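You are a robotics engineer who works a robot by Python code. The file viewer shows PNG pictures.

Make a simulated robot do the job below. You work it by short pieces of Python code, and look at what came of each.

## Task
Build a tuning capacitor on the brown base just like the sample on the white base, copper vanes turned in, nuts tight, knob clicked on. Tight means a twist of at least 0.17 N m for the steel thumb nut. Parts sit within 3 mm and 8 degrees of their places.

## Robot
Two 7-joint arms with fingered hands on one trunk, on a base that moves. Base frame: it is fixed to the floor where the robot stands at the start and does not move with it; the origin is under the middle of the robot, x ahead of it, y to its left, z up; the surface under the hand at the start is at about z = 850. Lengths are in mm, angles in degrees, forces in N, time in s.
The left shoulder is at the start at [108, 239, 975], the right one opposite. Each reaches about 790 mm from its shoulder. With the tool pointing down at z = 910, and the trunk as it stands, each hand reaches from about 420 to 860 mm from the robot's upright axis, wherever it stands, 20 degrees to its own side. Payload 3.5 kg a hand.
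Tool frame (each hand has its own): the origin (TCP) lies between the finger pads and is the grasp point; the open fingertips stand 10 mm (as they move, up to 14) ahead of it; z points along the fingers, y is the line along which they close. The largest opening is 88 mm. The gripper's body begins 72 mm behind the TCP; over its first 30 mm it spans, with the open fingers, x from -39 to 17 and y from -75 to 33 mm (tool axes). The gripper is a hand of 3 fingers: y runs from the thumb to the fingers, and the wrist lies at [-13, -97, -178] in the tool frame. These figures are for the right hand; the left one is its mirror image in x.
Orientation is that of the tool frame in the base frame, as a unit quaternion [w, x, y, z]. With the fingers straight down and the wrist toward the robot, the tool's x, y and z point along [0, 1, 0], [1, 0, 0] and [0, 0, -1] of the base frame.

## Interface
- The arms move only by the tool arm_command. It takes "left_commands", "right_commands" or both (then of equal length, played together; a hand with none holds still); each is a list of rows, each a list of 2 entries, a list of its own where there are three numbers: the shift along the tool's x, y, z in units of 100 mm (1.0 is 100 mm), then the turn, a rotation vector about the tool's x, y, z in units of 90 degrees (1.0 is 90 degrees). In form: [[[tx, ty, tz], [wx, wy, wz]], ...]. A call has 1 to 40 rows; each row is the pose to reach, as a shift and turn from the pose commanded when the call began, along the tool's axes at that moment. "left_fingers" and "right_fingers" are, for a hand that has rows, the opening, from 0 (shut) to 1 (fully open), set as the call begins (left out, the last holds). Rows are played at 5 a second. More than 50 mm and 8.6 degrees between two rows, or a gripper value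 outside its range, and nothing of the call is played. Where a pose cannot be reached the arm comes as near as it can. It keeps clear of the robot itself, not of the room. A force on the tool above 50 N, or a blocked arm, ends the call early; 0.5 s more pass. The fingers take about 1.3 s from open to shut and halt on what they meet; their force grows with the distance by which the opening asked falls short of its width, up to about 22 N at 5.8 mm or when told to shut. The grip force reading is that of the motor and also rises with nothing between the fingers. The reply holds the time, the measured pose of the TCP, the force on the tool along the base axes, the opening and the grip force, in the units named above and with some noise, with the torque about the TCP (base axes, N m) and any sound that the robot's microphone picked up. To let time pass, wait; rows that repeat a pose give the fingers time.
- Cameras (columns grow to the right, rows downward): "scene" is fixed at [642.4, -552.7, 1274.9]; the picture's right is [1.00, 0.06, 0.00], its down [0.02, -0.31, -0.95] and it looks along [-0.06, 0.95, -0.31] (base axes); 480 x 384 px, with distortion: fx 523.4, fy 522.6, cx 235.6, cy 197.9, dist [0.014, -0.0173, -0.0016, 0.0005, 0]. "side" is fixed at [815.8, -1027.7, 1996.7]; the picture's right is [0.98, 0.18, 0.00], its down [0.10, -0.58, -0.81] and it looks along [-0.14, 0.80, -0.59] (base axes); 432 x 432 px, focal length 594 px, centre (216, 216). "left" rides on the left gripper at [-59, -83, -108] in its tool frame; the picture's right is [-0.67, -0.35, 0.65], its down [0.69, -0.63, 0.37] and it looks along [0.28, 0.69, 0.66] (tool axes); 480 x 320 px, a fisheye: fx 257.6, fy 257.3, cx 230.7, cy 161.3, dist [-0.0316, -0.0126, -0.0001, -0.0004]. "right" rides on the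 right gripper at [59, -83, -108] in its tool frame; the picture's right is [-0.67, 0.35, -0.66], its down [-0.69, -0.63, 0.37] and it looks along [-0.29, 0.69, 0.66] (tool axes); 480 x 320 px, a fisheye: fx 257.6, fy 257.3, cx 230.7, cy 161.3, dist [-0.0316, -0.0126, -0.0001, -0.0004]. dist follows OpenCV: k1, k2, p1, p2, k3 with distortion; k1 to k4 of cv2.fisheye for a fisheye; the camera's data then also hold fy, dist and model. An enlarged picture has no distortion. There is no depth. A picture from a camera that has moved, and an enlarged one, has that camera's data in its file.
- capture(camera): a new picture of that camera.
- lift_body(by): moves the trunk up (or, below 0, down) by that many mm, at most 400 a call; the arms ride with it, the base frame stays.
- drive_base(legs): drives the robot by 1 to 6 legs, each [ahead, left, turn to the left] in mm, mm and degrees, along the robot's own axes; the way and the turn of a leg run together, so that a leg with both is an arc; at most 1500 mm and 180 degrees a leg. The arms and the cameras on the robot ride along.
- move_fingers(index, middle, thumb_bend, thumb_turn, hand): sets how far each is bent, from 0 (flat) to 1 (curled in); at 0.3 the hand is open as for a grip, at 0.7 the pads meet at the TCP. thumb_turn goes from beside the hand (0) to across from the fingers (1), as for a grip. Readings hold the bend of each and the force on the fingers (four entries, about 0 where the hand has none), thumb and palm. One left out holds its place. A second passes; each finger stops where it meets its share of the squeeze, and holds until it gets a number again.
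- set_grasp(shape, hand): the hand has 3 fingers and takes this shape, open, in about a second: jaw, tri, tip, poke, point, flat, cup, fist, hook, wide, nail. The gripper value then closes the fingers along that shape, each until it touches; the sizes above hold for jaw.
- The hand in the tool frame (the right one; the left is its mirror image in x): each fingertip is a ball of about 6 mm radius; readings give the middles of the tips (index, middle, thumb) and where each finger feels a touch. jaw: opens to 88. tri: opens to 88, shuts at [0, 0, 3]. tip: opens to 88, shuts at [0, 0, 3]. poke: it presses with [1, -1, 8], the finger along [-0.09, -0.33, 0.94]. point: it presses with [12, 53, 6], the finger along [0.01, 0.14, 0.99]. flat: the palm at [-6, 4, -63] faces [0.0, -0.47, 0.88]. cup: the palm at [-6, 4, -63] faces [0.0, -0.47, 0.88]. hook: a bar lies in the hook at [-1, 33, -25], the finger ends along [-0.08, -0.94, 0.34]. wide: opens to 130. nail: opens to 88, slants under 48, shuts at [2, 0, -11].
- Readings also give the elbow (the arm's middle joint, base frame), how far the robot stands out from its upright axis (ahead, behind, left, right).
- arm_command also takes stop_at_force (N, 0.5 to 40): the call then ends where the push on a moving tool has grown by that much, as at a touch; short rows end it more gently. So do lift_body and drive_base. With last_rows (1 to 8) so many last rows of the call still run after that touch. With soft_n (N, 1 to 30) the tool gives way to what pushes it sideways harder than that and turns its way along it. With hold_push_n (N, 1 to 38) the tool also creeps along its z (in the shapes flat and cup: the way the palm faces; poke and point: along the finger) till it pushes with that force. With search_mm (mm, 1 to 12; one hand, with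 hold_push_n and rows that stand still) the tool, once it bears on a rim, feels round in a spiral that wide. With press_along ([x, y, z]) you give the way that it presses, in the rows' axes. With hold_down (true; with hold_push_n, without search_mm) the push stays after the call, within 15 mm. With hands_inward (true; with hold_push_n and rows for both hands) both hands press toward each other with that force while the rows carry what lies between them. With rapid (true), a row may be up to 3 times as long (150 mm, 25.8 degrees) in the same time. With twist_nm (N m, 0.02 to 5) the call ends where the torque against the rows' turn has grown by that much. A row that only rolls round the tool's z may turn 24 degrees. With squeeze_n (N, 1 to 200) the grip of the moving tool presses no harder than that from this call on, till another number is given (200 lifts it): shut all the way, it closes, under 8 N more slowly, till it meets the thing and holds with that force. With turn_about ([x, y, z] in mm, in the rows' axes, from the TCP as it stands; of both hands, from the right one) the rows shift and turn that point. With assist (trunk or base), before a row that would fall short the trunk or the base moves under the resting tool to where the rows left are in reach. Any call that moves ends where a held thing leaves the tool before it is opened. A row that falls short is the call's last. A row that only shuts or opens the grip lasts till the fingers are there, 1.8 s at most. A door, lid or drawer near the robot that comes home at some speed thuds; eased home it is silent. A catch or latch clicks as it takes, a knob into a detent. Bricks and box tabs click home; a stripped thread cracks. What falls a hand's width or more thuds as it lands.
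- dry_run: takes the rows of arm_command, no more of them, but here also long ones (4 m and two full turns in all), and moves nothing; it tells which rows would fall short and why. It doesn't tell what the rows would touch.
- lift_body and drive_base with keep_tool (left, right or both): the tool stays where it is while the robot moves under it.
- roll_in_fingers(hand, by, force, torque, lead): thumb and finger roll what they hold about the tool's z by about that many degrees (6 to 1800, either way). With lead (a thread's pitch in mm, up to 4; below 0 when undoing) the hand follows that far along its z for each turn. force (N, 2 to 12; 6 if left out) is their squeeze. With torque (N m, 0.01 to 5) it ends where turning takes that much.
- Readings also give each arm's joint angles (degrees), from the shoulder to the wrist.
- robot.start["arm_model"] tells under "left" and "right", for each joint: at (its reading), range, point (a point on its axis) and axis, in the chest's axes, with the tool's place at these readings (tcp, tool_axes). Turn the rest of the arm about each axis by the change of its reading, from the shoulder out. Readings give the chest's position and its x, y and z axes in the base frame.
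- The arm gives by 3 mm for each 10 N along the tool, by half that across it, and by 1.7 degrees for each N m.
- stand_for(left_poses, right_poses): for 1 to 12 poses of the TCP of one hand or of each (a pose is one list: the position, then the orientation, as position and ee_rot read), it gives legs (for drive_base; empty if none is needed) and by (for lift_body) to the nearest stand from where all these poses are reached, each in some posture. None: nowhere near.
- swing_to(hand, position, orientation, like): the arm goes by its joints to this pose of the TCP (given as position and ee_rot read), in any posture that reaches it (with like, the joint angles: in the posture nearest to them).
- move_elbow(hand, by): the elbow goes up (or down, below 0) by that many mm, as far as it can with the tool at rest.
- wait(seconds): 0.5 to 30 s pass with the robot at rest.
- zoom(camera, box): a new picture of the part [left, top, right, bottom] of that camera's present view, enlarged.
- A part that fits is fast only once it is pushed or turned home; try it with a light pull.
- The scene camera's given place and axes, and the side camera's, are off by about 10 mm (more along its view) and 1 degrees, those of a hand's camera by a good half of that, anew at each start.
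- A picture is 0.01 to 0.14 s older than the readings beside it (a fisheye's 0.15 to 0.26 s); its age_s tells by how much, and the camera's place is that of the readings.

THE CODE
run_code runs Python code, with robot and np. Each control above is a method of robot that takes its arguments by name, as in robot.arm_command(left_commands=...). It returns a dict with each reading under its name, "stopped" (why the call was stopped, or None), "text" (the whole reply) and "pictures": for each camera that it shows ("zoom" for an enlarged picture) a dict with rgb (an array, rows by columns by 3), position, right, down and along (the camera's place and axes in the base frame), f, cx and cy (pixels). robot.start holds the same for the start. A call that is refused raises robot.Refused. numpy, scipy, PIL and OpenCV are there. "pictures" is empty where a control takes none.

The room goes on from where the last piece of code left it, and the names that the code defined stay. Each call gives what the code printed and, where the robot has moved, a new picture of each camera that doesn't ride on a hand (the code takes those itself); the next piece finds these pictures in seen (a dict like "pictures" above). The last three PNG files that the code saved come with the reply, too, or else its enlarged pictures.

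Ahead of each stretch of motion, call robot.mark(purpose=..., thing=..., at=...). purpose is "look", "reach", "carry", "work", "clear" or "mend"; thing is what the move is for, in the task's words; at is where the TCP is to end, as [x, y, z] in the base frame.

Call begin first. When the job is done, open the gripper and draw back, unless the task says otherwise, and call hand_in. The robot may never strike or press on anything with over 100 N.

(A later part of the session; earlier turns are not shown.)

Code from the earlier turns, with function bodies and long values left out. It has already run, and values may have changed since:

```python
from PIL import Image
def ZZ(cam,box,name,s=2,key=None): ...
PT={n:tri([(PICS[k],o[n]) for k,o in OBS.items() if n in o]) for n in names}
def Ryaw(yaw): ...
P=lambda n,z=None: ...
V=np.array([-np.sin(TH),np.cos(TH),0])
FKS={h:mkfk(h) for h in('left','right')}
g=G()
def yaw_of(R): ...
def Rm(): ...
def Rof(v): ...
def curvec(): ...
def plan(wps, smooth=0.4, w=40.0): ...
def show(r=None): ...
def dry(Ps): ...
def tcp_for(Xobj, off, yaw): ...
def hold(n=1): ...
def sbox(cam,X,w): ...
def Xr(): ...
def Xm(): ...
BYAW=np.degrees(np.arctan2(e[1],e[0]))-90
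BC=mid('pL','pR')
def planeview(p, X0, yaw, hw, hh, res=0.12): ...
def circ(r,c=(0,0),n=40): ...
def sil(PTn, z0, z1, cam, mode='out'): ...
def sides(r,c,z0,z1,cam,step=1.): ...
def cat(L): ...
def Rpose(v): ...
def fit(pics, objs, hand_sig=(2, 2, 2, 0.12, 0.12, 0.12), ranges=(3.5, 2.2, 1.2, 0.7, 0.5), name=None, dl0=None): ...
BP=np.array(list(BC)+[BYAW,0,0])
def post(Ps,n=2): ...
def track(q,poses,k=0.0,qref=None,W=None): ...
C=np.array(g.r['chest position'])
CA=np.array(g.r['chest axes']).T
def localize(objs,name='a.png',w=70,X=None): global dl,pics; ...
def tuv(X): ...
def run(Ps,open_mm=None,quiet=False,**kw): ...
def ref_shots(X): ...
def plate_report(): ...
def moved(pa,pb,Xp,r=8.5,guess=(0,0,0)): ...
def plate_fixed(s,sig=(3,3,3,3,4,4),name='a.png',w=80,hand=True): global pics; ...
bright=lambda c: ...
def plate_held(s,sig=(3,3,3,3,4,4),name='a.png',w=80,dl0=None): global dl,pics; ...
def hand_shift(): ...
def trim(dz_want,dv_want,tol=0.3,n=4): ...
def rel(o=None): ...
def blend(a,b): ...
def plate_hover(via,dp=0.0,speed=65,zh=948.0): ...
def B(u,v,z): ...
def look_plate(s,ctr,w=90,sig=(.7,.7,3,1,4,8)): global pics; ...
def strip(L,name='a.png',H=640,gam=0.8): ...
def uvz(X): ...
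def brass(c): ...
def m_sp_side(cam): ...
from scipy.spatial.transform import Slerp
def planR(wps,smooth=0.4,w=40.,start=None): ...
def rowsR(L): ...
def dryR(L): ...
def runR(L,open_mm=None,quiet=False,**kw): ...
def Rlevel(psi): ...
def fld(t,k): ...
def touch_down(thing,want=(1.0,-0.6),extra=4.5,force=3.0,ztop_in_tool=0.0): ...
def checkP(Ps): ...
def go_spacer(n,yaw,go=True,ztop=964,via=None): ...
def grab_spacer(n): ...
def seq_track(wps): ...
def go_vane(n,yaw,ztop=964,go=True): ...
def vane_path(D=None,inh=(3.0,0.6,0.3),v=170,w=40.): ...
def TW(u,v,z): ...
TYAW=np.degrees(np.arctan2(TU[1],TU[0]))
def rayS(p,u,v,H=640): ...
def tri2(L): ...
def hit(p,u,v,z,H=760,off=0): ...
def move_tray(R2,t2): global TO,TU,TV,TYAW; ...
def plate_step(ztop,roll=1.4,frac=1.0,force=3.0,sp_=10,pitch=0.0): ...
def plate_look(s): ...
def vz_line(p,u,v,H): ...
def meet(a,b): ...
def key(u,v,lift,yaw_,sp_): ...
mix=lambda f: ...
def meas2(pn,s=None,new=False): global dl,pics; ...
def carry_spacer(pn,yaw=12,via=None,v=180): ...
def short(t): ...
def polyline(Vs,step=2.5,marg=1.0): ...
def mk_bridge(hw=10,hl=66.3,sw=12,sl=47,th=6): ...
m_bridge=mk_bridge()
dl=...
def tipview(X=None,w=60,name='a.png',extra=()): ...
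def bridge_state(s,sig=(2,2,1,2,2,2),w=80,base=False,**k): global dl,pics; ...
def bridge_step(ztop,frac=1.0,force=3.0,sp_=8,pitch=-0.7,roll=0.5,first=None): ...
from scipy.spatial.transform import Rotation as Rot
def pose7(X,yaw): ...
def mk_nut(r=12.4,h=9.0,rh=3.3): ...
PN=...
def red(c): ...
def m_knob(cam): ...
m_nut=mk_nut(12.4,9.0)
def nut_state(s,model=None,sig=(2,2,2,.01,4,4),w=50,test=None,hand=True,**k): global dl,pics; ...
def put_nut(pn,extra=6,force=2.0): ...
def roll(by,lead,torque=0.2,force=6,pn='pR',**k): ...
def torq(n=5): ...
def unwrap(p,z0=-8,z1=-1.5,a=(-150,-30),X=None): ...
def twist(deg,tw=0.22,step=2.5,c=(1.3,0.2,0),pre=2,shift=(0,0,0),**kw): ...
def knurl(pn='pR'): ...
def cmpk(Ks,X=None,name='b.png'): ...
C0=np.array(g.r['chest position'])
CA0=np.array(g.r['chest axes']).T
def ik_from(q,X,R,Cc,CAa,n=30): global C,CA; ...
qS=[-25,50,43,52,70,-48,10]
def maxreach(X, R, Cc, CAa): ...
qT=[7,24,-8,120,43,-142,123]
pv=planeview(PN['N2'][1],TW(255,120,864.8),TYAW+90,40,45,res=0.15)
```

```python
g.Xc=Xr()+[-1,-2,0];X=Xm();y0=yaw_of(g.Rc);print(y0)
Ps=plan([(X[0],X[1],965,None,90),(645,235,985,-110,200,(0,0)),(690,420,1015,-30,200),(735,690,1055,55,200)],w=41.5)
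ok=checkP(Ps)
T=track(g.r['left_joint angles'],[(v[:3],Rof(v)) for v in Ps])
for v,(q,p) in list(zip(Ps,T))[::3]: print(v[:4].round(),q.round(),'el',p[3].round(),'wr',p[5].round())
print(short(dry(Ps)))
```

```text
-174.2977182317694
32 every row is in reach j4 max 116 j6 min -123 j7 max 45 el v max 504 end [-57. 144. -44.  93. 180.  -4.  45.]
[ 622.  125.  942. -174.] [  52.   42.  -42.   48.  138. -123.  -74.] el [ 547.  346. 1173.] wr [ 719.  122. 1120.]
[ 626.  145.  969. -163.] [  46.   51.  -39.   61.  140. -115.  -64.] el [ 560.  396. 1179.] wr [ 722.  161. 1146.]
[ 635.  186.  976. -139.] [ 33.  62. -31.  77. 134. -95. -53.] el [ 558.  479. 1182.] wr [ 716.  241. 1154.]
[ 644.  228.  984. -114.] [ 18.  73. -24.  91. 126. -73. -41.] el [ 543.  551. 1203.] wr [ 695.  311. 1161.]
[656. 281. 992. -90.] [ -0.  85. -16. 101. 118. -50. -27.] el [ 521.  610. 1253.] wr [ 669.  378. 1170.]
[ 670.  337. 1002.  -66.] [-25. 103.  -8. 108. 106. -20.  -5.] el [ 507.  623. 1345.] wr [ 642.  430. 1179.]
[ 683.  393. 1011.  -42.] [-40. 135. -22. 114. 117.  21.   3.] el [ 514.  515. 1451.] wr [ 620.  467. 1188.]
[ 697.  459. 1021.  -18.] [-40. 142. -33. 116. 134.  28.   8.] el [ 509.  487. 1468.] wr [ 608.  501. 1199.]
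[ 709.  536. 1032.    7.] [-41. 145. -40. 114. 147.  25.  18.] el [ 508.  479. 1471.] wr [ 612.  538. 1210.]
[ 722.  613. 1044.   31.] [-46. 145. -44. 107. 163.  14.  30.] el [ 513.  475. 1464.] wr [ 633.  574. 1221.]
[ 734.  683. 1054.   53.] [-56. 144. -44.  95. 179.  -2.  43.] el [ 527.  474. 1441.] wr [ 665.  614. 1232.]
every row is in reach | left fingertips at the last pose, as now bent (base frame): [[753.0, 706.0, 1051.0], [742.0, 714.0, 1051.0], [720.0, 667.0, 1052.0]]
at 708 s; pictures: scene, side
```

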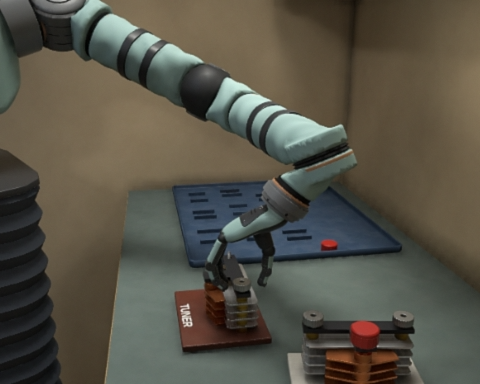

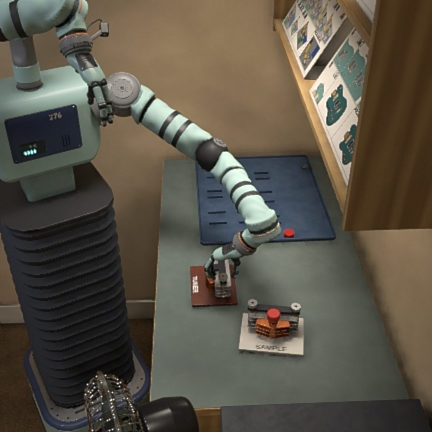

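```python
Ps=plan([(X[0],X[1],963,None,90),(615,215,968,-70,200,(0,0)),(640,350,980,-5,200),(690,520,1015,25,220),(735,690,1050,50,220)],w=41.5)
ok=checkP(Ps)
T=track(g.r['left_joint angles'],[(v[:3],Rof(v)) for v in Ps])
for v,(q,p) in list(zip(Ps,T))[::3]+[(Ps[-1],T[-1])]: print(v[:4].round(),q.round(),'el',p[3].round(),'wr',p[5].round())
```

```text
32 left hand would fall short: row 25, 26, 27, 28, 29, 30, 31, 32 (row 25: joint 6, 7 at its end (1 is at the shoulder); short by 6.0 mm and 45.0 degrees; another posture of the arm reaches the last pose; with assist the robot looks for a place from which the rows are in reach) j4 max 127 j6 min -123 j7 max 120 el v max 618 end [-59.  73.  44.  94.  75. -86. 111.]
[ 622.  125.  942. -174.] [  52.   42.  -42.   48.  139. -123.  -74.] el [ 547.  346. 1173.] wr [ 719.  122. 1120.]
[ 621.  136.  964. -161.] [  46.   50.  -39.   61.  138. -113.  -63.] el [ 558.  393. 1175.] wr [ 717.  156. 1141.]
[ 619.  158.  965. -136.] [ 34.  59. -33.  78. 129. -90. -50.] el [ 556.  464. 1171.] wr [ 698.  216. 1143.]
[ 618.  179.  966. -111.] [ 23.  67. -29.  93. 115. -68. -31.] el [ 546.  524. 1181.] wr [ 665.  265. 1144.]
[616. 201. 967. -86.] [ 14.  74. -28. 106.  92. -50.   1.] el [ 537.  566. 1205.] wr [ 623.  298. 1145.]
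[618. 233. 970. -62.] [  4.  78. -23. 117.  65. -52.  45.] el [ 523.  596. 1218.] wr [ 583.  324. 1147.]
[628. 284. 974. -37.] [ -8.  80. -14. 123.  53. -65.  79.] el [ 504.  625. 1225.] wr [ 558.  352. 1152.]
[638. 336. 979. -12.] [-15.  79.  -7. 127.  54. -83. 107.] el [ 491.  641. 1228.] wr [ 545.  368. 1157.]
[667. 440. 999.  11.] [-41.  84.  16. 124.  60. -83. 120.] el [ 459.  680. 1278.] wr [ 569.  434. 1176.]
[ 702.  565. 1024.   32.] [-56.  75.  36. 113.  68. -86. 117.] el [ 411.  713. 1283.] wr [ 613.  525. 1202.]
[ 732.  679. 1048.   48.] [-59.  73.  44.  96.  74. -86. 111.] el [ 398.  720. 1285.] wr [ 658.  615. 1226.]
[ 735.  690. 1050.   50.] [-59.  73.  44.  94.  75. -86. 111.] el [ 398.  720. 1285.] wr [ 663.  624. 1228.]
at 708 s; pictures: scene, side
```

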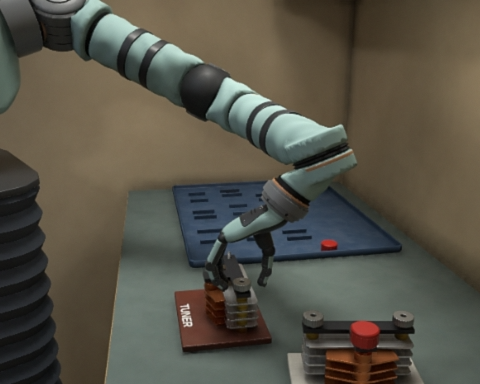

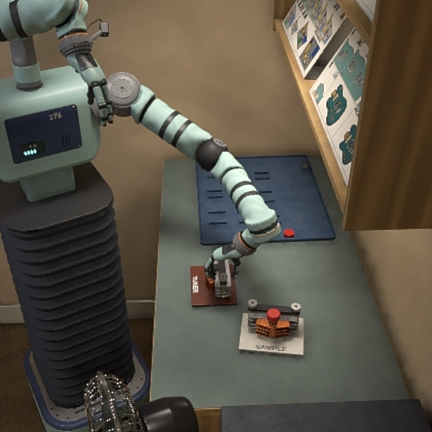

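```python
Xw=np.array([740,690,1050.]);qN,pts,e=ik_from([-13,70,45,36,49,-80,77],P('N2',866),Ryaw(72),C0+[0,0,-150],CA0)
qW,pts,e=ik_from(qN,Xw-[0,0,150],Ryaw(60),C0+[0,0,-150],CA0);print(qN.round(),qW.round(),pts[3]+[0,0,150],pts[3]@V)
P1=plan([(X[0],X[1],975,None,90)],smooth=0.3);q1=track(g.r['left_joint angles'],[(v[:3],Rof(v)) for v in P1])[-1][0]
Q=q1+(qW-q1)*np.linspace(0,1,13)[:,None];Xf,Rf,pp,_=FKS['left'](Q)
for q,x,R,p in zip(Q,Xf,Rf,pp):
    x=C0+CA0@x;R=CA0@R;p=C0+p@CA0.T;print(q.round(),'tcp',x.round(),'z',R[:,2].round(2),'el',p[3].round(),'wr',p[5].round(),'cam',(x+R@[-59,-83,-108]).round())
```

```text
[ -9.  72.  42.  32.  46. -82.  82.] [ -22.   52.   53.   92.   62. -123.  108.] [ 413.37  661.77 1134.44] 557.5704527950737
[  53.   46.  -42.   53.  143. -125.  -68.] tcp [622. 125. 971.] z [-0.  0. -1.] el [ 556.  355. 1184.] wr [ 720.  121. 1149.] cam [ 699.  191. 1079.]
[  46.   46.  -34.   56.  136. -125.  -53.] tcp [629. 155. 955.] z [-0.    0.15 -0.99] el [ 553.  378. 1165.] wr [ 724.  149. 1134.] cam [ 687.  222. 1074.]
[  40.   47.  -26.   60.  130. -125.  -39.] tcp [637. 187. 943.] z [-0.03  0.28 -0.96] el [ 547.  402. 1148.] wr [ 730.  181. 1123.] cam [ 675.  249. 1072.]
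[  34.   48.  -19.   63.  123. -125.  -24.] tcp [647. 221. 933.] z [-0.1   0.39 -0.92] el [ 540.  427. 1133.] wr [ 736.  218. 1115.] cam [ 664.  274. 1070.]
[  28.   48.  -11.   66.  116. -125.   -9.] tcp [657. 259. 925.] z [-0.2   0.46 -0.87] el [ 531.  454. 1121.] wr [ 741.  257. 1110.] cam [ 657.  295. 1069.]
[  21.   49.   -3.   69.  109. -124.    5.] tcp [669. 299. 921.] z [-0.32  0.48 -0.82] el [ 521.  481. 1112.] wr [ 744.  301. 1109.] cam [ 653.  315. 1068.]
[  15.   49.    5.   73.  103. -124.   20.] tcp [681. 343. 920.] z [-0.43  0.44 -0.79] el [ 509.  509. 1105.] wr [ 746.  346. 1112.] cam [ 656.  336. 1066.]
[   9.   50.   13.   76.   96. -124.   35.] tcp [694. 391. 923.] z [-0.51  0.36 -0.78] el [ 495.  536. 1102.] wr [ 744.  394. 1119.] cam [ 666.  359. 1065.]
[   3.   50.   21.   79.   89. -124.   49.] tcp [708. 443. 931.] z [-0.55  0.24 -0.8 ] el [ 480.  563. 1102.] wr [ 739.  442. 1131.] cam [ 683.  389. 1067.]
[  -4.   51.   29.   83.   82. -124.   64.] tcp [721. 500. 946.] z [-0.52  0.12 -0.85] el [ 464.  590. 1106.] wr [ 730.  489. 1148.] cam [ 703.  427. 1074.]
[ -10.   51.   37.   86.   75. -124.   79.] tcp [732. 561. 969.] z [-0.41  0.02 -0.91] el [ 448.  615. 1112.] wr [ 718.  534. 1170.] cam [ 724.  474. 1089.]
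[ -16.   52.   45.   89.   69. -124.   93.] tcp [ 739.  625. 1004.] z [-0.23 -0.03 -0.97] el [ 431.  639. 1122.] wr [ 701.  576. 1197.] cam [ 741.  529. 1117.]
[ -22.   52.   53.   92.   62. -123.  108.] tcp [ 740.  690. 1050.] z [ 0. -0. -1.] el [ 413.  662. 1134.] wr [ 681.  612. 1228.] cam [ 750.  589. 1158.]
at 708 s; pictures: none, as the robot has not moved
```

```python
P1=plan([(X[0],X[1],965,None,90),(635,165,1015,-160,140,(0,0))],smooth=0.4)
q1=track(g.r['left_joint angles'],[(v[:3],Rof(v)) for v in P1])[-1][0]
Q=q1+(qW-q1)*np.linspace(0,1,13)[:,None];Xf=C0+FKS['left'](Q)[0]@CA0.T;print(Xf[:,2].round(),q1.round())
if checkP(P1):
    robot.mark(purpose='clear',thing='thumb nut',at=list(P1[-1][:3]))
    run(P1,quiet=True)
    robot.mark(purpose='reach',thing='thumb nut',at=list(P('N2',866)))
    p7=pose7(Xw,60)
    r=robot.swing_to(hand='left',position=p7[:3],orientation=p7[3:],like=[float(a) for a in qW]);g.r=r;g.Xc=Xw.copy();g.Rc=Ryaw(60);show()
```

```text
[1011.  998.  988.  979.  971.  966.  963.  963.  967.  976.  992. 1016. 1050.] [  46.   58.  -38.   68.  146. -117.  -58.]
6 every row is in reach j4 max 68 j6 min -123 j7 max -58 el v max 292 end [  46.   58.  -38.   68.  146. -117.  -58.]
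t 713.3 X [740.1, 690.9, 1050.3] yaw 59.87 tilt [-0.11  0.03] F [0.5, -0.2, -0.2] w 40.0 gf 0.0 stop None
   tips [[-4.9, 24.7, 2.6], [9.4, 25.8, 3.0], [0.5, -25.8, 2.4]] ff [0.1, 0.0, 0.0, 0.0, 0.0, 0.0] q [ -21.   51.   54.   93.   61. -125.  107.] el v,z 553 1128 {}
at 713 s; pictures: scene, side
```

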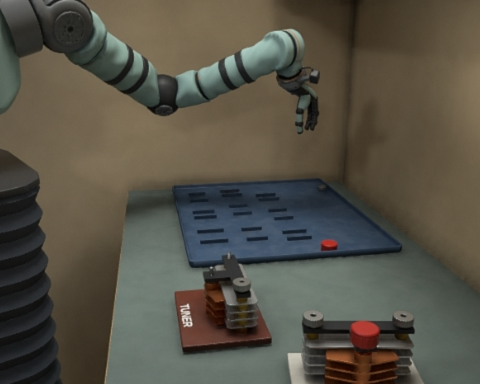

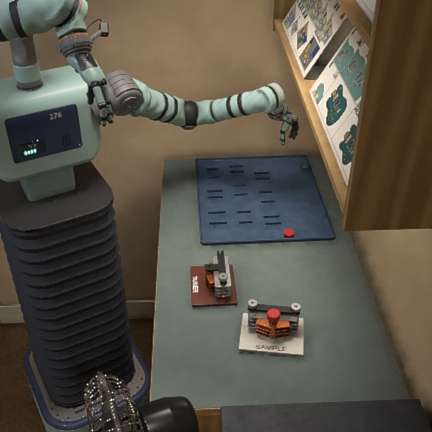

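```python
robot.mark(purpose='reach',thing='thumb nut',at=list(P('N2',866)))
r=robot.set_grasp(shape='tip',hand='left')
r=robot.lift_body(by=-150);g.r=r;show();print(r['chest position'],r['chest axes'],r['right_position'])
C_hi,CA_hi=C.copy(),CA.copy();C=np.array(r['chest position']);CA=np.array(r['chest axes']).T
g.Xc=Xr();g.Rc=Rm()
def m_base2(cam):
    z0=928-936.3
    return cat([sides(2.93,(0,53.8),z0,-2,cam,1),sides(2.5,(-34.93,0),z0,0,cam,1),sil(circ(2.93,(0,53.8),16),0,-1.1,cam,'far')])
p2=[ZZ('scene',sbox('scene',B(-12,0,925),80),None),ZZ('side',sbox('side',B(-12,0,925),60),None)]
o,_,sd=fit(p2,[(m_bridge,[*BC[:2],926.4,BYAW,-0.3,0],(2,2,.3,2,.5,.5),None),(m_base2,BP,(2,2,.05,2,.01,.01),None),(m_nut,[*P('pR')[:2],939.3,0,0,0],(2,2,.3,.01,.01,.01),None)],name='a.png',ranges=(2,1.2,.7,.5));print(o[0],o[1]-BP,sd[12:18],o[2],g.fitinfo)
print('far post',o[1][:3]+Rpose(o[1])@[0,53.8,0],'shaft',o[1][:3]+Rpose(o[1])@[-34.93,0,0],PT['pL'],PT['sh'])
```

```text
t 716.6 X [739.9, 692.0, 907.8] yaw 60.09 tilt [0.28 0.16] F [0.1, 0.8, -1.1] w 82.8 gf 0.0 stop the arm was blocked (left forearm on something outside, left, 0.87 m up); the commanded pose is now the measured one
   tips [[0.2, 48.9, 1.2], [8.2, -3.1, -38.2], [-0.4, -49.8, 0.4]] ff [0.0, 0.0, 0.1, 0.0, 0.0, 0.0] q [   2.   39.   73.   96.   40. -127.   81.] el v,z 448 924 {'the left forearm leant on something, up to 65 N': '', 'hardest press of base, trunk or arm so far': '50 N', 'stops so far': 1}
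[88.8, 288.8, 1146.7] [[0.6304, -0.7631, -0.1425], [0.7708, 0.6371, -0.002], [0.0924, -0.1086, 0.9898]] [389.7, -5.3, 1314.8]
[608.38 175.41 926.03  13.58  -0.11  -0.19] [ 0.47 -0.48 -0.01 -0.33 -0.   -0.  ] [0.07 0.33 0.05 0.1  0.01 0.01] [620.47 122.51 939.19  -0.     0.     0.  ] [('scene', 0, 136, 152), ('scene', 1, 33, 34), ('scene', 2, 74, 89), ('side', 0, 142, 163), ('side', 1, 26, 34), ('side', 2, 80, 90)]
far post [594.99 227.45 936.28] shaft [573.79 166.91 936.28] [594.22 227.87 936.3 ] [573.37 167.2  938.24]
at 717 s; hardest press of base, trunk or arm so far: 50 N; pictures: scene, side, a.png
```

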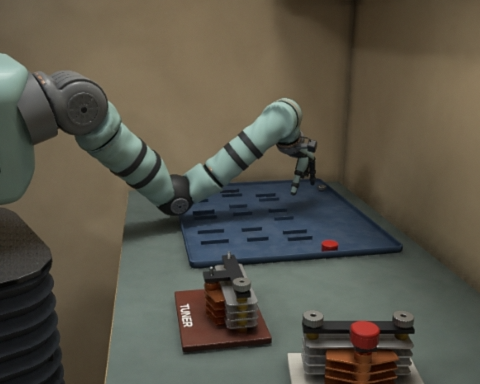

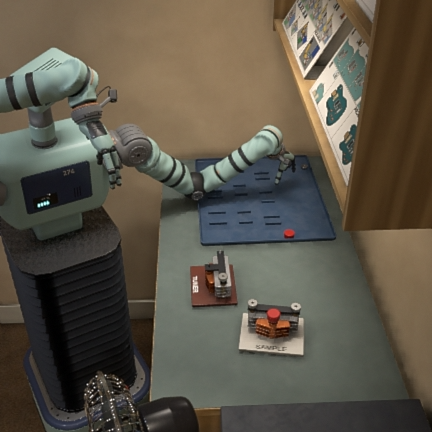

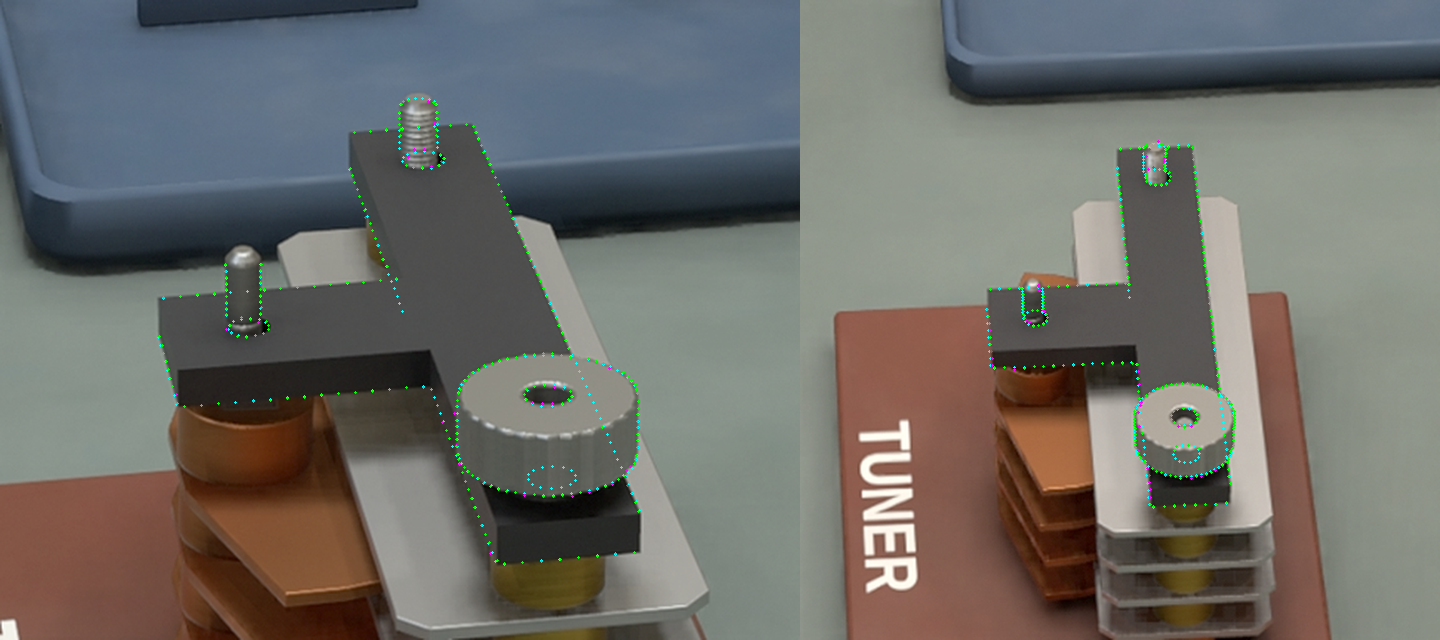

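```python
print(g.r['text'][-900:]);El=np.array(g.r['left_elbow']);print(El,tuv(El))
BPn=o[1].copy()
strip([ZZ('scene',[140,160,240,240],None),ZZ('side',[160,150,250,240],None)],'b.png',H=600,gam=0.7)
pk=[ZZ('scene',sbox('scene',PT['K']-[0,0,5],50),None),ZZ('side',sbox('side',PT['K']-[0,0,5],35),None)]
o1,_,sd=fit(pk,[(m_knob,list(PT['K'])+[0,0,0],(6,6,.1,.01,.01,.01),red)],name='a.png',ranges=(5,3,2,1.2,.7,.5));print('K',o1[0][:3]-PT['K'],g.fitinfo);A=np.array(Image.open('a.png').resize((900,400)))
pn=[ZZ('scene',sbox('scene',PT['N2']-[0,0,5],50),None),ZZ('side',sbox('side',PT['N2']-[0,0,5],35),None)]
o2,_,sd=fit(pn,[(m_nut,list(PT['N2'])+[0,0,0],(6,6,.1,.01,.01,.01),None)],name='a.png',ranges=(5,3,2,1.2,.7,.5));print('N2',o2[0][:3]-PT['N2'],g.fitinfo)
Image.fromarray(np.hstack([A,np.array(Image.open('a.png').resize((900,400)))])).save('a.png')
T=track(g.r['left_joint angles'],[(g.Xc,g.Rc)]);print(T[0][1].round())
```

```text
-0.001]
right_force: [-0.8, -0.3, -0.2]
right_ft_torque: [0.01, -0.02, 0.0]
right_width: 87.5
right_finger_force: 0.0
right_shape: jaw
right_bend: [0.3, 0.3, 0.3, 0.97]
right_finger forces: [0.0, 0.0, 0.1, 0.0, 0.0, 0.0]
right_fingertips: [[5.3, 49.9, 2.3], [-9.3, 49.2, 2.7], [0.0, -49.7, 0.8]]
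right_joint angles: [154.7, 38.2, -94.1, 78.8, -99.2, 103.2, -141.8]
right_elbow: [46.5, -26.3, 1428.9]
the left forearm leant on something, up to 65 N
trunk travel left (down, up): [-223.0, 232.0]
robot x, y, heading: [80.0, 299.7, -50.5]
stands out: [495.0, 253.0, 816.0, 297.0]
chest position: [88.8, 288.8, 1146.7]
chest axes: [[0.6304, -0.7631, -0.1425], [0.7708, 0.6371, -0.002], [0.0924, -0.1086, 0.9898]]
hardest press of base, trunk or arm so far: 50 N
stops so far: 1
stopped: the arm was blocked (left forearm on something outside, left, 0.87 m up); the commanded pose is now the measured one
[448.9 557.6 923.6] [-148.3   -70.38]
K [ 1.02 -1.51 -0.01] [('scene', 0, 38, 48), ('side', 0, 36, 46)]
N2 [-0.14 -1.43  0.01] [('scene', 0, 77, 90), ('side', 0, 76, 84)]
[[ 244.  370. 1142.]
 [ 296.  413. 1142.]
 [ 335.  455. 1072.]
 [ 449.  558.  925.]
 [ 533.  585.  962.]
 [ 681.  613. 1085.]
 [ 698.  642. 1042.]]
at 717 s; hardest press of base, trunk or arm so far: 50 N; pictures: b.png, a.png
```

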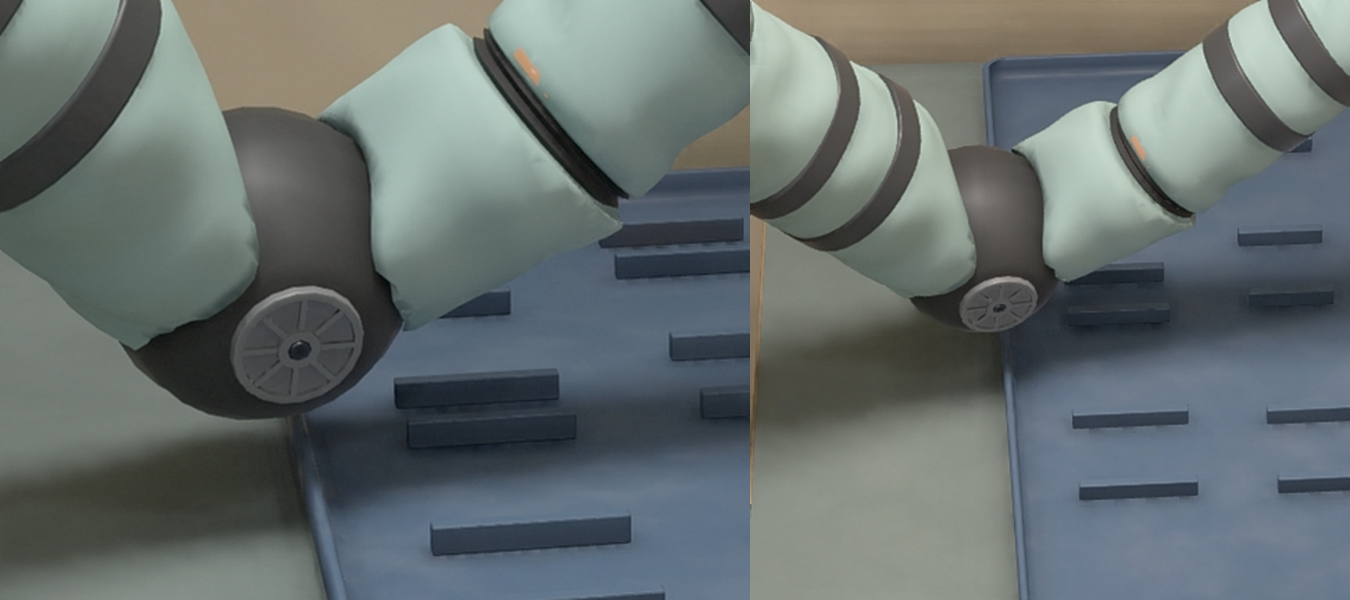

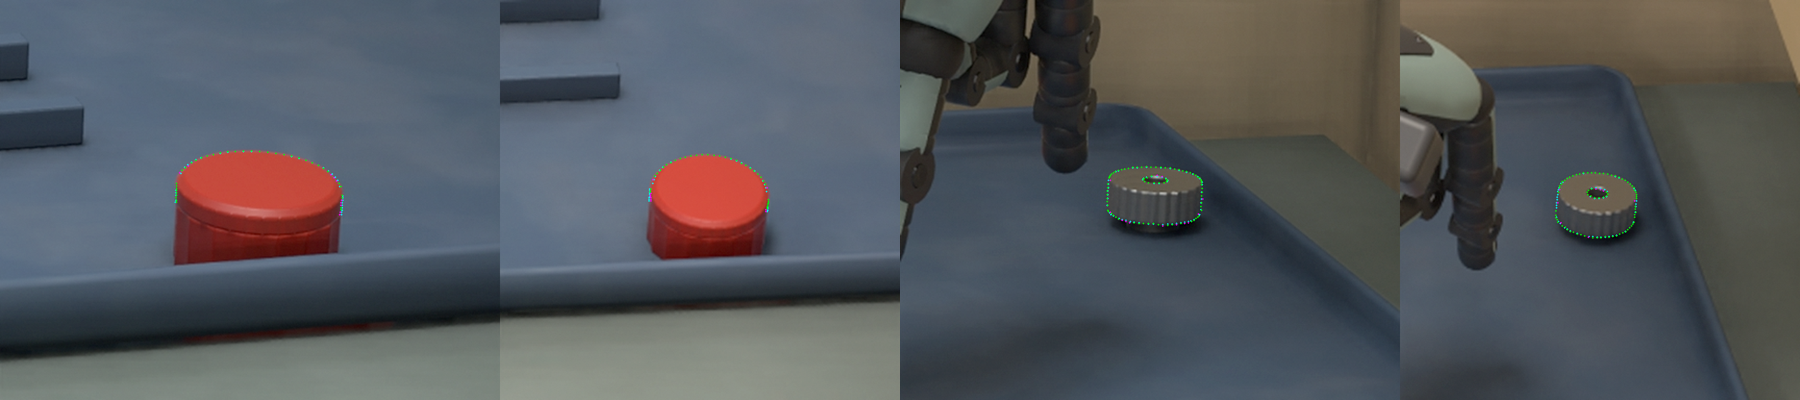

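```python
PT['K']=o1[0][:3].copy();PT['N2']=o2[0][:3].copy()
BP=BPn.copy();BC[:2]=BP[:2];BYAW=BP[3];PT['pL']=BP[:3]+Rpose(BP)@[0,53.8,0];PT['pR']=BP[:3]+Rpose(BP)@[0,-53.8,0];PT['sh']=BP[:3]+Rpose(BP)@[-34.93,0,2]
def elbow_low(Ps,q0=None):
    T=track(g.r['left_joint angles'] if q0 is None else q0,[(v[:3],Rof(v)) for v in Ps]);out=[]
    for q,p in T:
        a=p[5]-p[1];a/=np.linalg.norm(a);e=p[3]-p[1];c=p[1]+a*(e@a);r_=np.linalg.norm(p[3]-c);out.append((p[3][2],c[2]-r_*np.sqrt(1-a[2]**2),q[3]))
    return np.array(out)
X=Xm();YN=73
tg=P('N2',886)+[-1.5,-0.5,0]
Ps=post(plan([(X[0]+18,X[1]+22,X[2]+18,62,80,(0,0)),(tg[0]-6,tg[1]-12,912,YN,150),(*tg,YN,60)]),1)
print(checkP(Ps));print(elbow_low(np.vstack([[curvec()],Ps])).T.round())
print(short(dry(np.vstack([Ps,Ps[-1:]-[0,0,22,0,0,0]]))))
```

```text
12 every row is in reach j4 max 95 j6 min -127 j7 max 82 el v max 489 end [ -4.  66.  68.  39.  30. -88.  76.]
True
[[ 925.  927.  935.  946.  959.  976.  996. 1018. 1033. 1038. 1042. 1043. 1043.]
 [ 916.  919.  926.  937.  950.  965.  985. 1006. 1022. 1027. 1031. 1033. 1033.]
 [  95.   95.   92.   88.   82.   74.   65.   55.   47.   43.   40.   39.   39.]]
every row is in reach | left fingertips at the last pose, as now bent (base frame): [[814.0, 878.0, 861.0], [791.0, 830.0, 902.0], [785.0, 783.0, 862.0]]
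at 717 s; hardest press of base, trunk or arm so far: 50 N; pictures: scene, side
```

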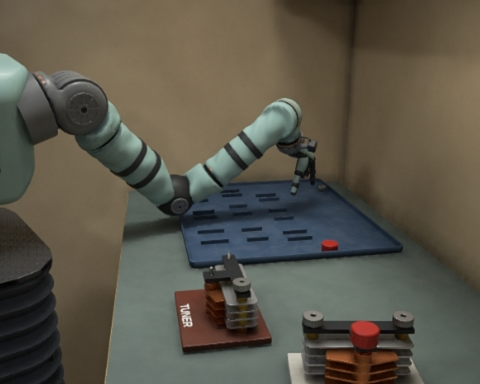

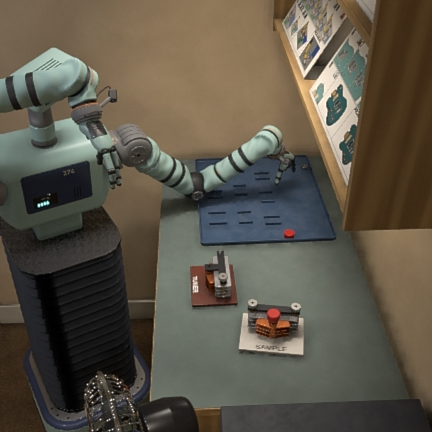

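```python
robot.mark(purpose='reach',thing='thumb nut',at=list(P('N2',866)))
r=run(Ps,open_mm=33)
o=localize([(m_nut,list(PT['N2'])+[0,0,0],(.5,.5,.1,.01,.01,.01),None)],w=50);print('in tool',(o[0][:3]-g.Xc-dl[:3])@g.Rc,'by reading',(o[0][:3]-Xr())@g.Rc)
tipview(w=50,name='b.png')
```

```text
t 719.3 X [800.2, 830.6, 885.5] yaw 72.64 tilt [-0.05 -0.34] F [0.2, -0.4, -0.2] w 34.2 gf 0.1 stop None
   tips [[0.3, 21.3, 2.8], [8.2, -3.1, -38.2], [0.6, -23.0, 2.0]] ff [0.1, 0.0, 0.0, 0.1, 0.0, 0.0] q [ -4.  64.  71.  41.  29. -89.  75.] el v,z 484 1038 {"left joints allow a turn about the tool's z of": [60.0, -10.0], 'hardest press of base, trunk or arm so far': '50 N', 'stops so far': 1}
   cmd [798.14 831.97 886.  ] reading-cmd [ 2.06 -1.37 -0.5 ]
hand [ 0.62 -2.71  0.43 -0.   -0.01 -0.  ] sd [0.16 0.6  0.7 ] reading [ 2.06 -1.37 -0.5 ] 
thing [799.72 832.48 868.9   -0.     0.    -0.  ] [('left', 0, 66, 77), ('scene', 0, 73, 82), ('side', 0, 55, 67)]
in tool [ 0.03  3.35 17.53] by reading [ 1.01  1.66 16.6 ]
at 719 s; hardest press of base, trunk or arm so far: 50 N; pictures: scene, side, a.png, b.png
```

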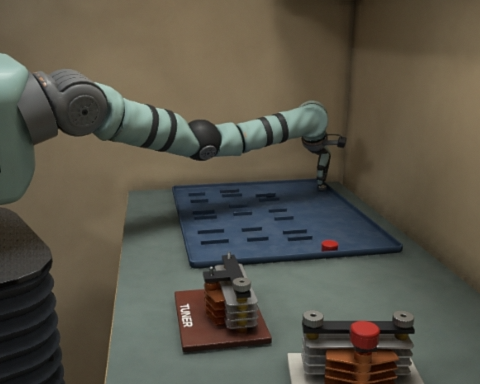

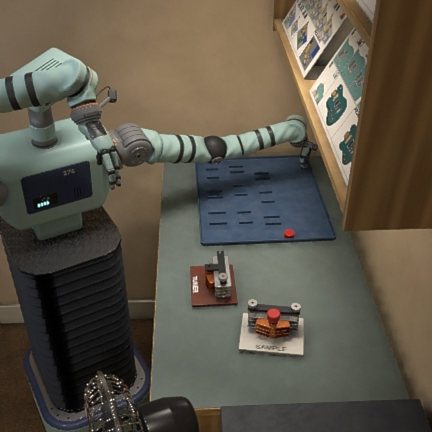

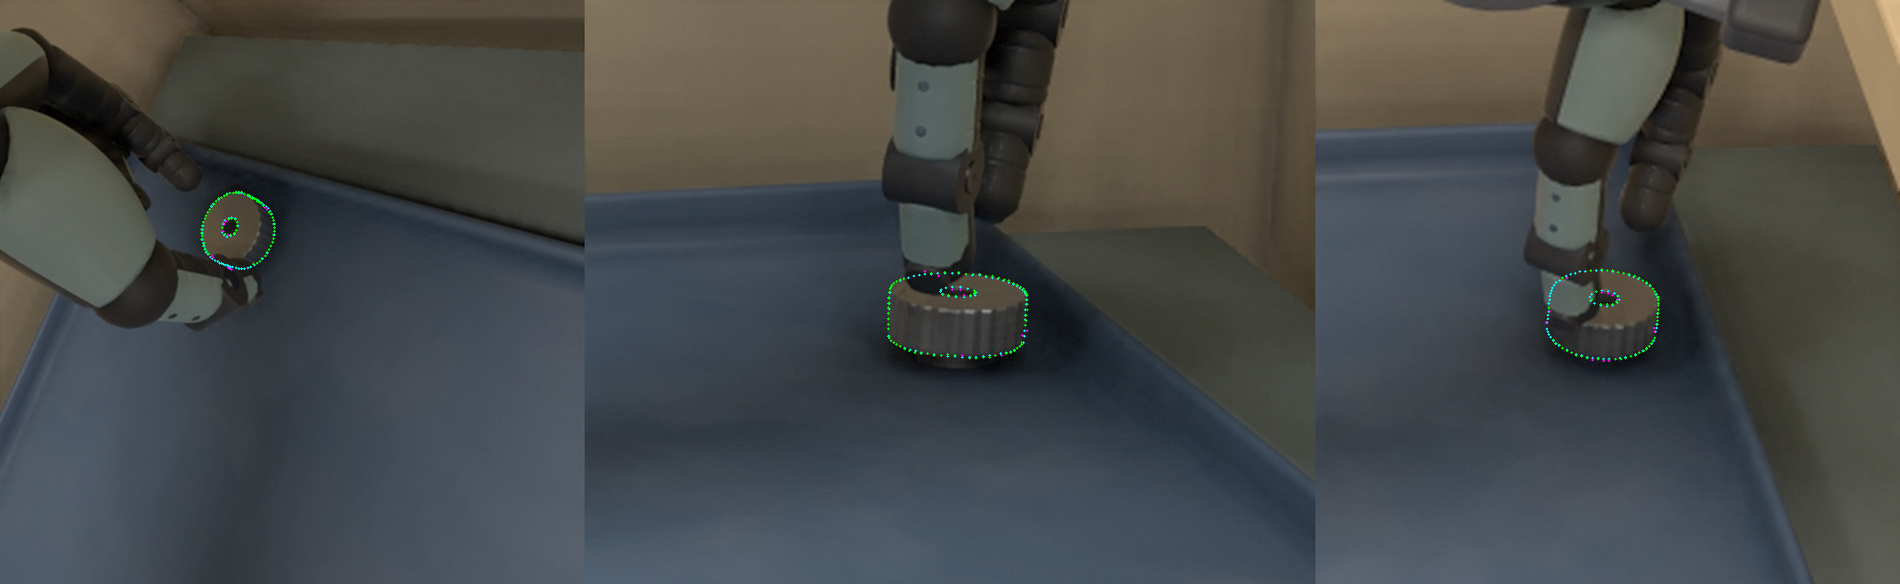

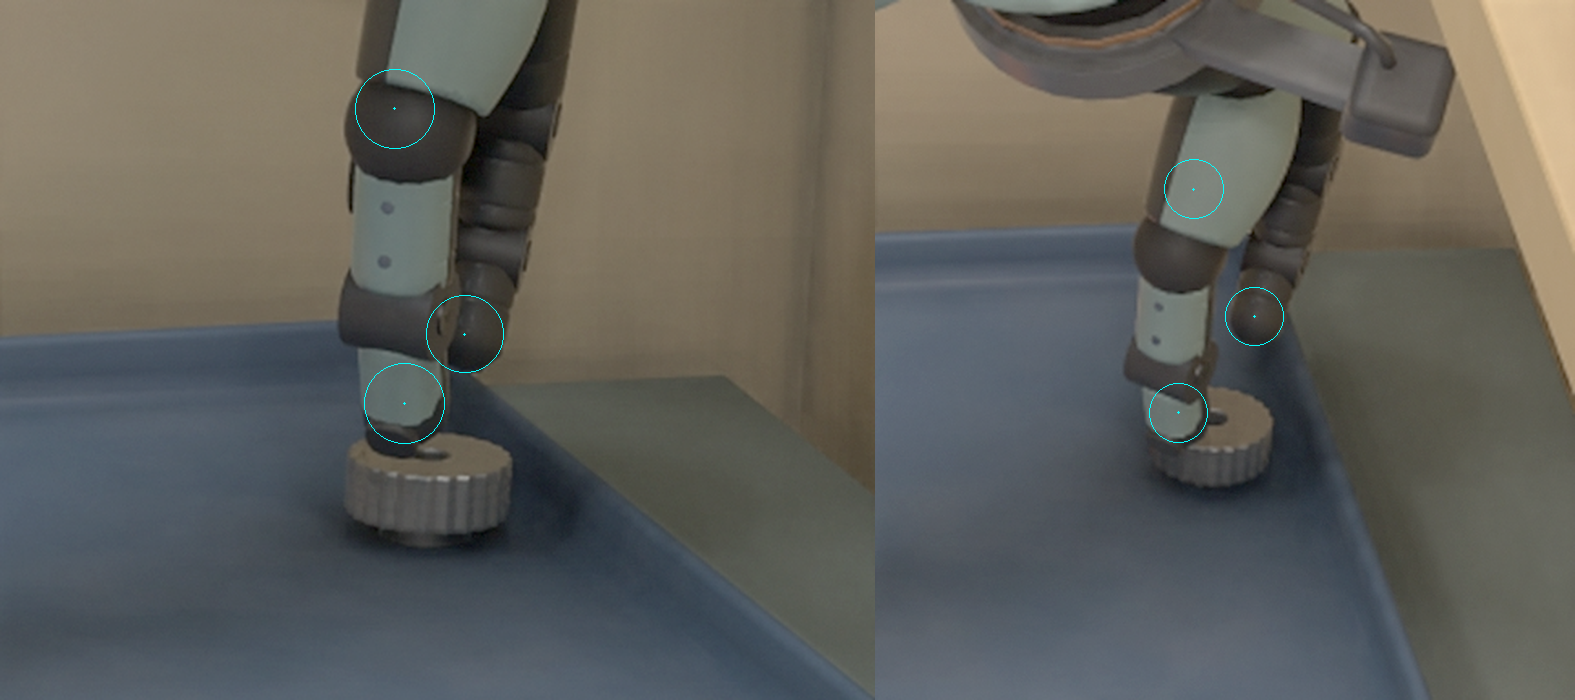

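```python
X=Xm()+g.Rc@[0.6,1.9,19.0];rd0=Xr()-g.Xc
robot.mark(purpose='reach',thing='thumb nut',at=list(X))
r=run(post(plan([(X[0],X[1],X[2]+10,None,22),(*X,None,16)],smooth=0.3),1),stop_at_force=3)
it=(PT['N2']-Xr())@g.Rc;print('by reading',it)
if not r['stopped'] and abs(it[0]-0.3)<1.8 and -4.6<it[2]<-0.6:
    r=run(hold(3),open_mm=16,squeeze_n=7.9)
nut_state(list(PT['N2'])+[0,0,0])
```

```text
t 721.6 X [800.8, 832.2, 867.4] yaw 72.51 tilt [-0.15 -0.21] F [0.2, 0.3, 0.4] w 34.2 gf 0.0 stop None
   tips [[0.3, 21.3, 2.8], [8.2, -3.1, -38.2], [0.6, -23.0, 2.0]] ff [0.1, 0.1, 0.0, 0.0, 0.0, 0.1] q [ -4.  64.  69.  38.  28. -85.  74.] el v,z 483 1035 {"left joints allow a turn about the tool's z of": [60.0, -10.0], 'hardest press of base, trunk or arm so far': '50 N', 'stops so far': 1}
   cmd [798.12 833.96 867.  ] reading-cmd [ 2.68 -1.76  0.4 ]
by reading [ 1.19 -0.08 -1.47]
t 723.2 X [800.6, 832.5, 867.2] yaw 72.51 tilt [-0.15 -0.21] F [-0.2, 0.6, 0.2] w 22.0 gf 7.5 stop None
   tips [[-0.5, 15.7, 2.3], [7.5, -3.7, -44.8], [0.0, -16.0, 1.7]] ff [6.4, 0.0, 0.1, 0.1, 6.5, 0.1] q [ -4.  64.  69.  38.  28. -85.  74.] el v,z 483 1035 {'left_mean force': [0.1, 0.01, 0.01], 'left_touch': [[-0.3, 12.4, 2.8], None, [-0.6, -12.2, 2.1]], 'right_mean force': [-0.13, -0.05, -0.08], "left joints allow a turn about the tool's z of": [60.0, -10.0], 'hardest press of base, trunk or arm so far': '50 N', 'stops so far': 1}
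   cmd [798.12 833.96 867.  ] reading-cmd [ 2.48 -1.46  0.2 ]
thing [799.1  831.33 868.79   0.    -1.35   0.28] sd [0.07 0.35 0.15 0.01 0.48 0.52] hand [ 1.15 -1.49 -0.54] reading [ 2.48 -1.46  0.2 ] [('left', 0, 66, 74), ('scene', 0, 52, 63), ('side', 0, 44, 49)]
  in tool (reading) [ 1.09 -1.56 -1.59] (hand cam) [-0.17 -1.15 -2.33]
at 723 s; hardest press of base, trunk or arm so far: 50 N; pictures: scene, side, a.png
```

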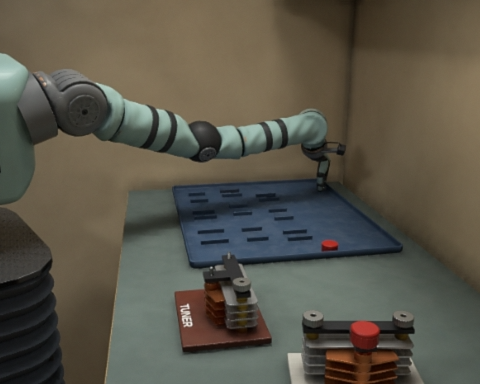

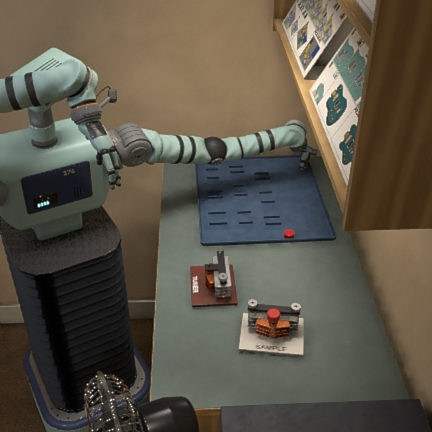

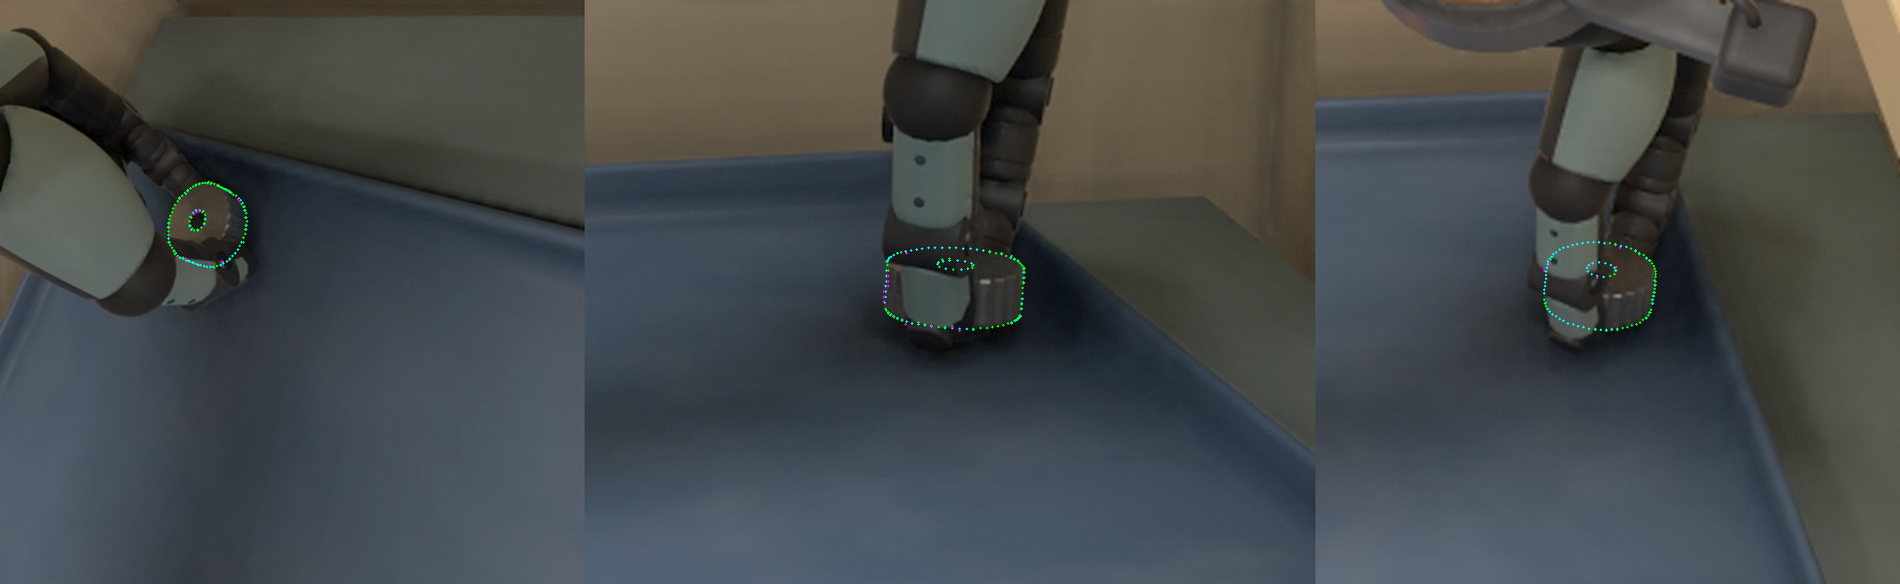

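```python
a=ZZ('scene',[320,0,440,96],None);b=ZZ('side',[250,0,370,120],None);strip([a,b],'a.png',H=600,gam=0.55)
```

```text
at 723 s; hardest press of base, trunk or arm so far: 50 N; pictures: a.png
```

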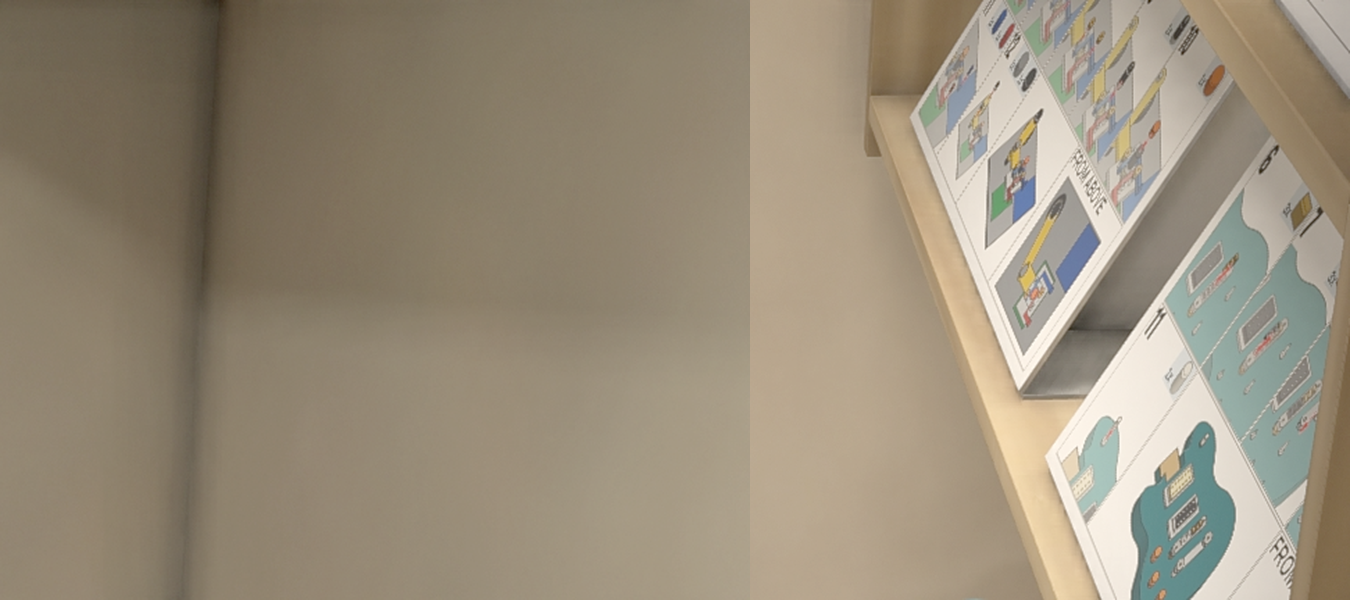

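```python
robot.mark(purpose='carry',thing='thumb nut',at=list(P('pL',951)))
r=robot.lift_body(by=139);g.r=r;show();print(r['chest position'],r['chest axes'],r['right_position'],r['trunk travel left (down, up)'])
C=np.array(r['chest position']);CA=np.array(r['chest axes']).T;g.Xc=Xr();g.Rc=Rm()
g.inn=np.array([0.5,-0.7,-1.8]);X=Xm()
tg=tcp_for(P('pL',954.5),g.inn,13)+[1.5,-2.0,-0.5]
Ps=post(plan([(700,540,985,35,190,(0,0)),(tg[0]+8,tg[1]+25,966,13,170),(*tg,13,50)]),2)
print(checkP(Ps));print(elbow_low(Ps).T.round())
T=track(g.r['left_joint angles'],[(v[:3],Rof(v)) for v in Ps])
for v,(q,p) in list(zip(Ps,T))[::3]+[(Ps[-1],T[-1])]: print(v[:4].round(),q.round(),'el',p[3].round(),'wr',p[5].round())
```

```text
t 725.4 X [799.9, 833.7, 1005.2] yaw 72.51 tilt [-0.15 -0.21] F [-0.1, -0.2, 0.6] w 21.7 gf 8.1 stop None
   tips [[-1.5, 14.8, 3.2], [8.0, -2.4, -48.7], [-1.0, -17.0, 2.4]] ff [6.7, 0.0, 0.0, 0.0, 6.8, 0.0] q [  3.  64.  69.  34.  15. -83.  73.] el v,z 484 1181 {'left_touch': [[-0.2, 11.9, 2.9], None, [-0.7, -13.2, 1.9]], 'hardest press of base, trunk or arm so far': '50 N', 'stops so far': 1}
[67.1, 316.4, 1287.5] [[0.6368, -0.7706, -0.0253], [0.7708, 0.6371, -0.0026], [0.0181, -0.0178, 0.9997]] [388.6, -4.2, 1451.1] [-362.0, 93.0]
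25 every row is in reach j4 max 126 j6 min -121 j7 max 76 el v max 483 end [  10.   -9.   15.  118.    1. -117.   76.]
True
[[1167. 1132. 1099. 1074. 1055. 1039. 1026. 1015. 1007. 1001.  996.  993.  991.  990.  990.  990.  991.  993.  994.  995.  995.  995.  995.  995.  995.]
 [1164. 1128. 1095. 1071. 1052. 1037. 1024. 1014. 1006. 1000.  996.  993.  991.  990.  989.  989.  989.  989.  990.  991.  991.  991.  991.  991.  991.]
 [  39.   53.   67.   78.   87.   95.  102.  107.  113.  117.  120.  122.  124.  125.  126.  126.  125.  124.  122.  121.  119.  118.  118.  118.  118.]]
[ 797.  825. 1005.   71.] [  3.  62.  69.  39.  16. -86.  73.] el [ 499.  604. 1167.] wr [ 753.  737. 1182.]
[765. 730. 998.  59.] [   3.   40.   71.   78.   22. -105.   69.] el [ 451.  563. 1074.] wr [ 704.  654. 1176.]
[730. 627. 991.  46.] [   4.   25.   66.  102.   27. -115.   66.] el [ 410.  513. 1026.] wr [ 653.  566. 1169.]
[695. 526. 984.  34.] [   6.   13.   57.  117.   27. -119.   64.] el [ 370.  468. 1001.] wr [ 608.  482. 1162.]
[665. 433. 978.  27.] [   7.    4.   45.  124.   21. -121.   66.] el [339. 426. 991.] wr [ 573.  400. 1156.]
[635. 340. 972.  20.] [   8.   -3.   32.  126.   13. -121.   69.] el [312. 392. 990.] wr [ 539.  319. 1150.]
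[607. 254. 965.  14.] [  10.   -7.   19.  122.    5. -119.   73.] el [295. 364. 994.] wr [ 510.  244. 1143.]
[598. 227. 953.  13.] [  10.   -9.   15.  118.    1. -117.   76.] el [290. 358. 995.] wr [ 501.  218. 1131.]
[597. 225. 952.  13.] [  10.   -9.   15.  118.    1. -117.   76.] el [290. 358. 995.] wr [ 500.  216. 1130.]
[597. 225. 952.  13.] [  10.   -9.   15.  118.    1. -117.   76.] el [290. 358. 995.] wr [ 500.  216. 1130.]
at 725 s; hardest press of base, trunk or arm so far: 50 N; pictures: scene, side
```

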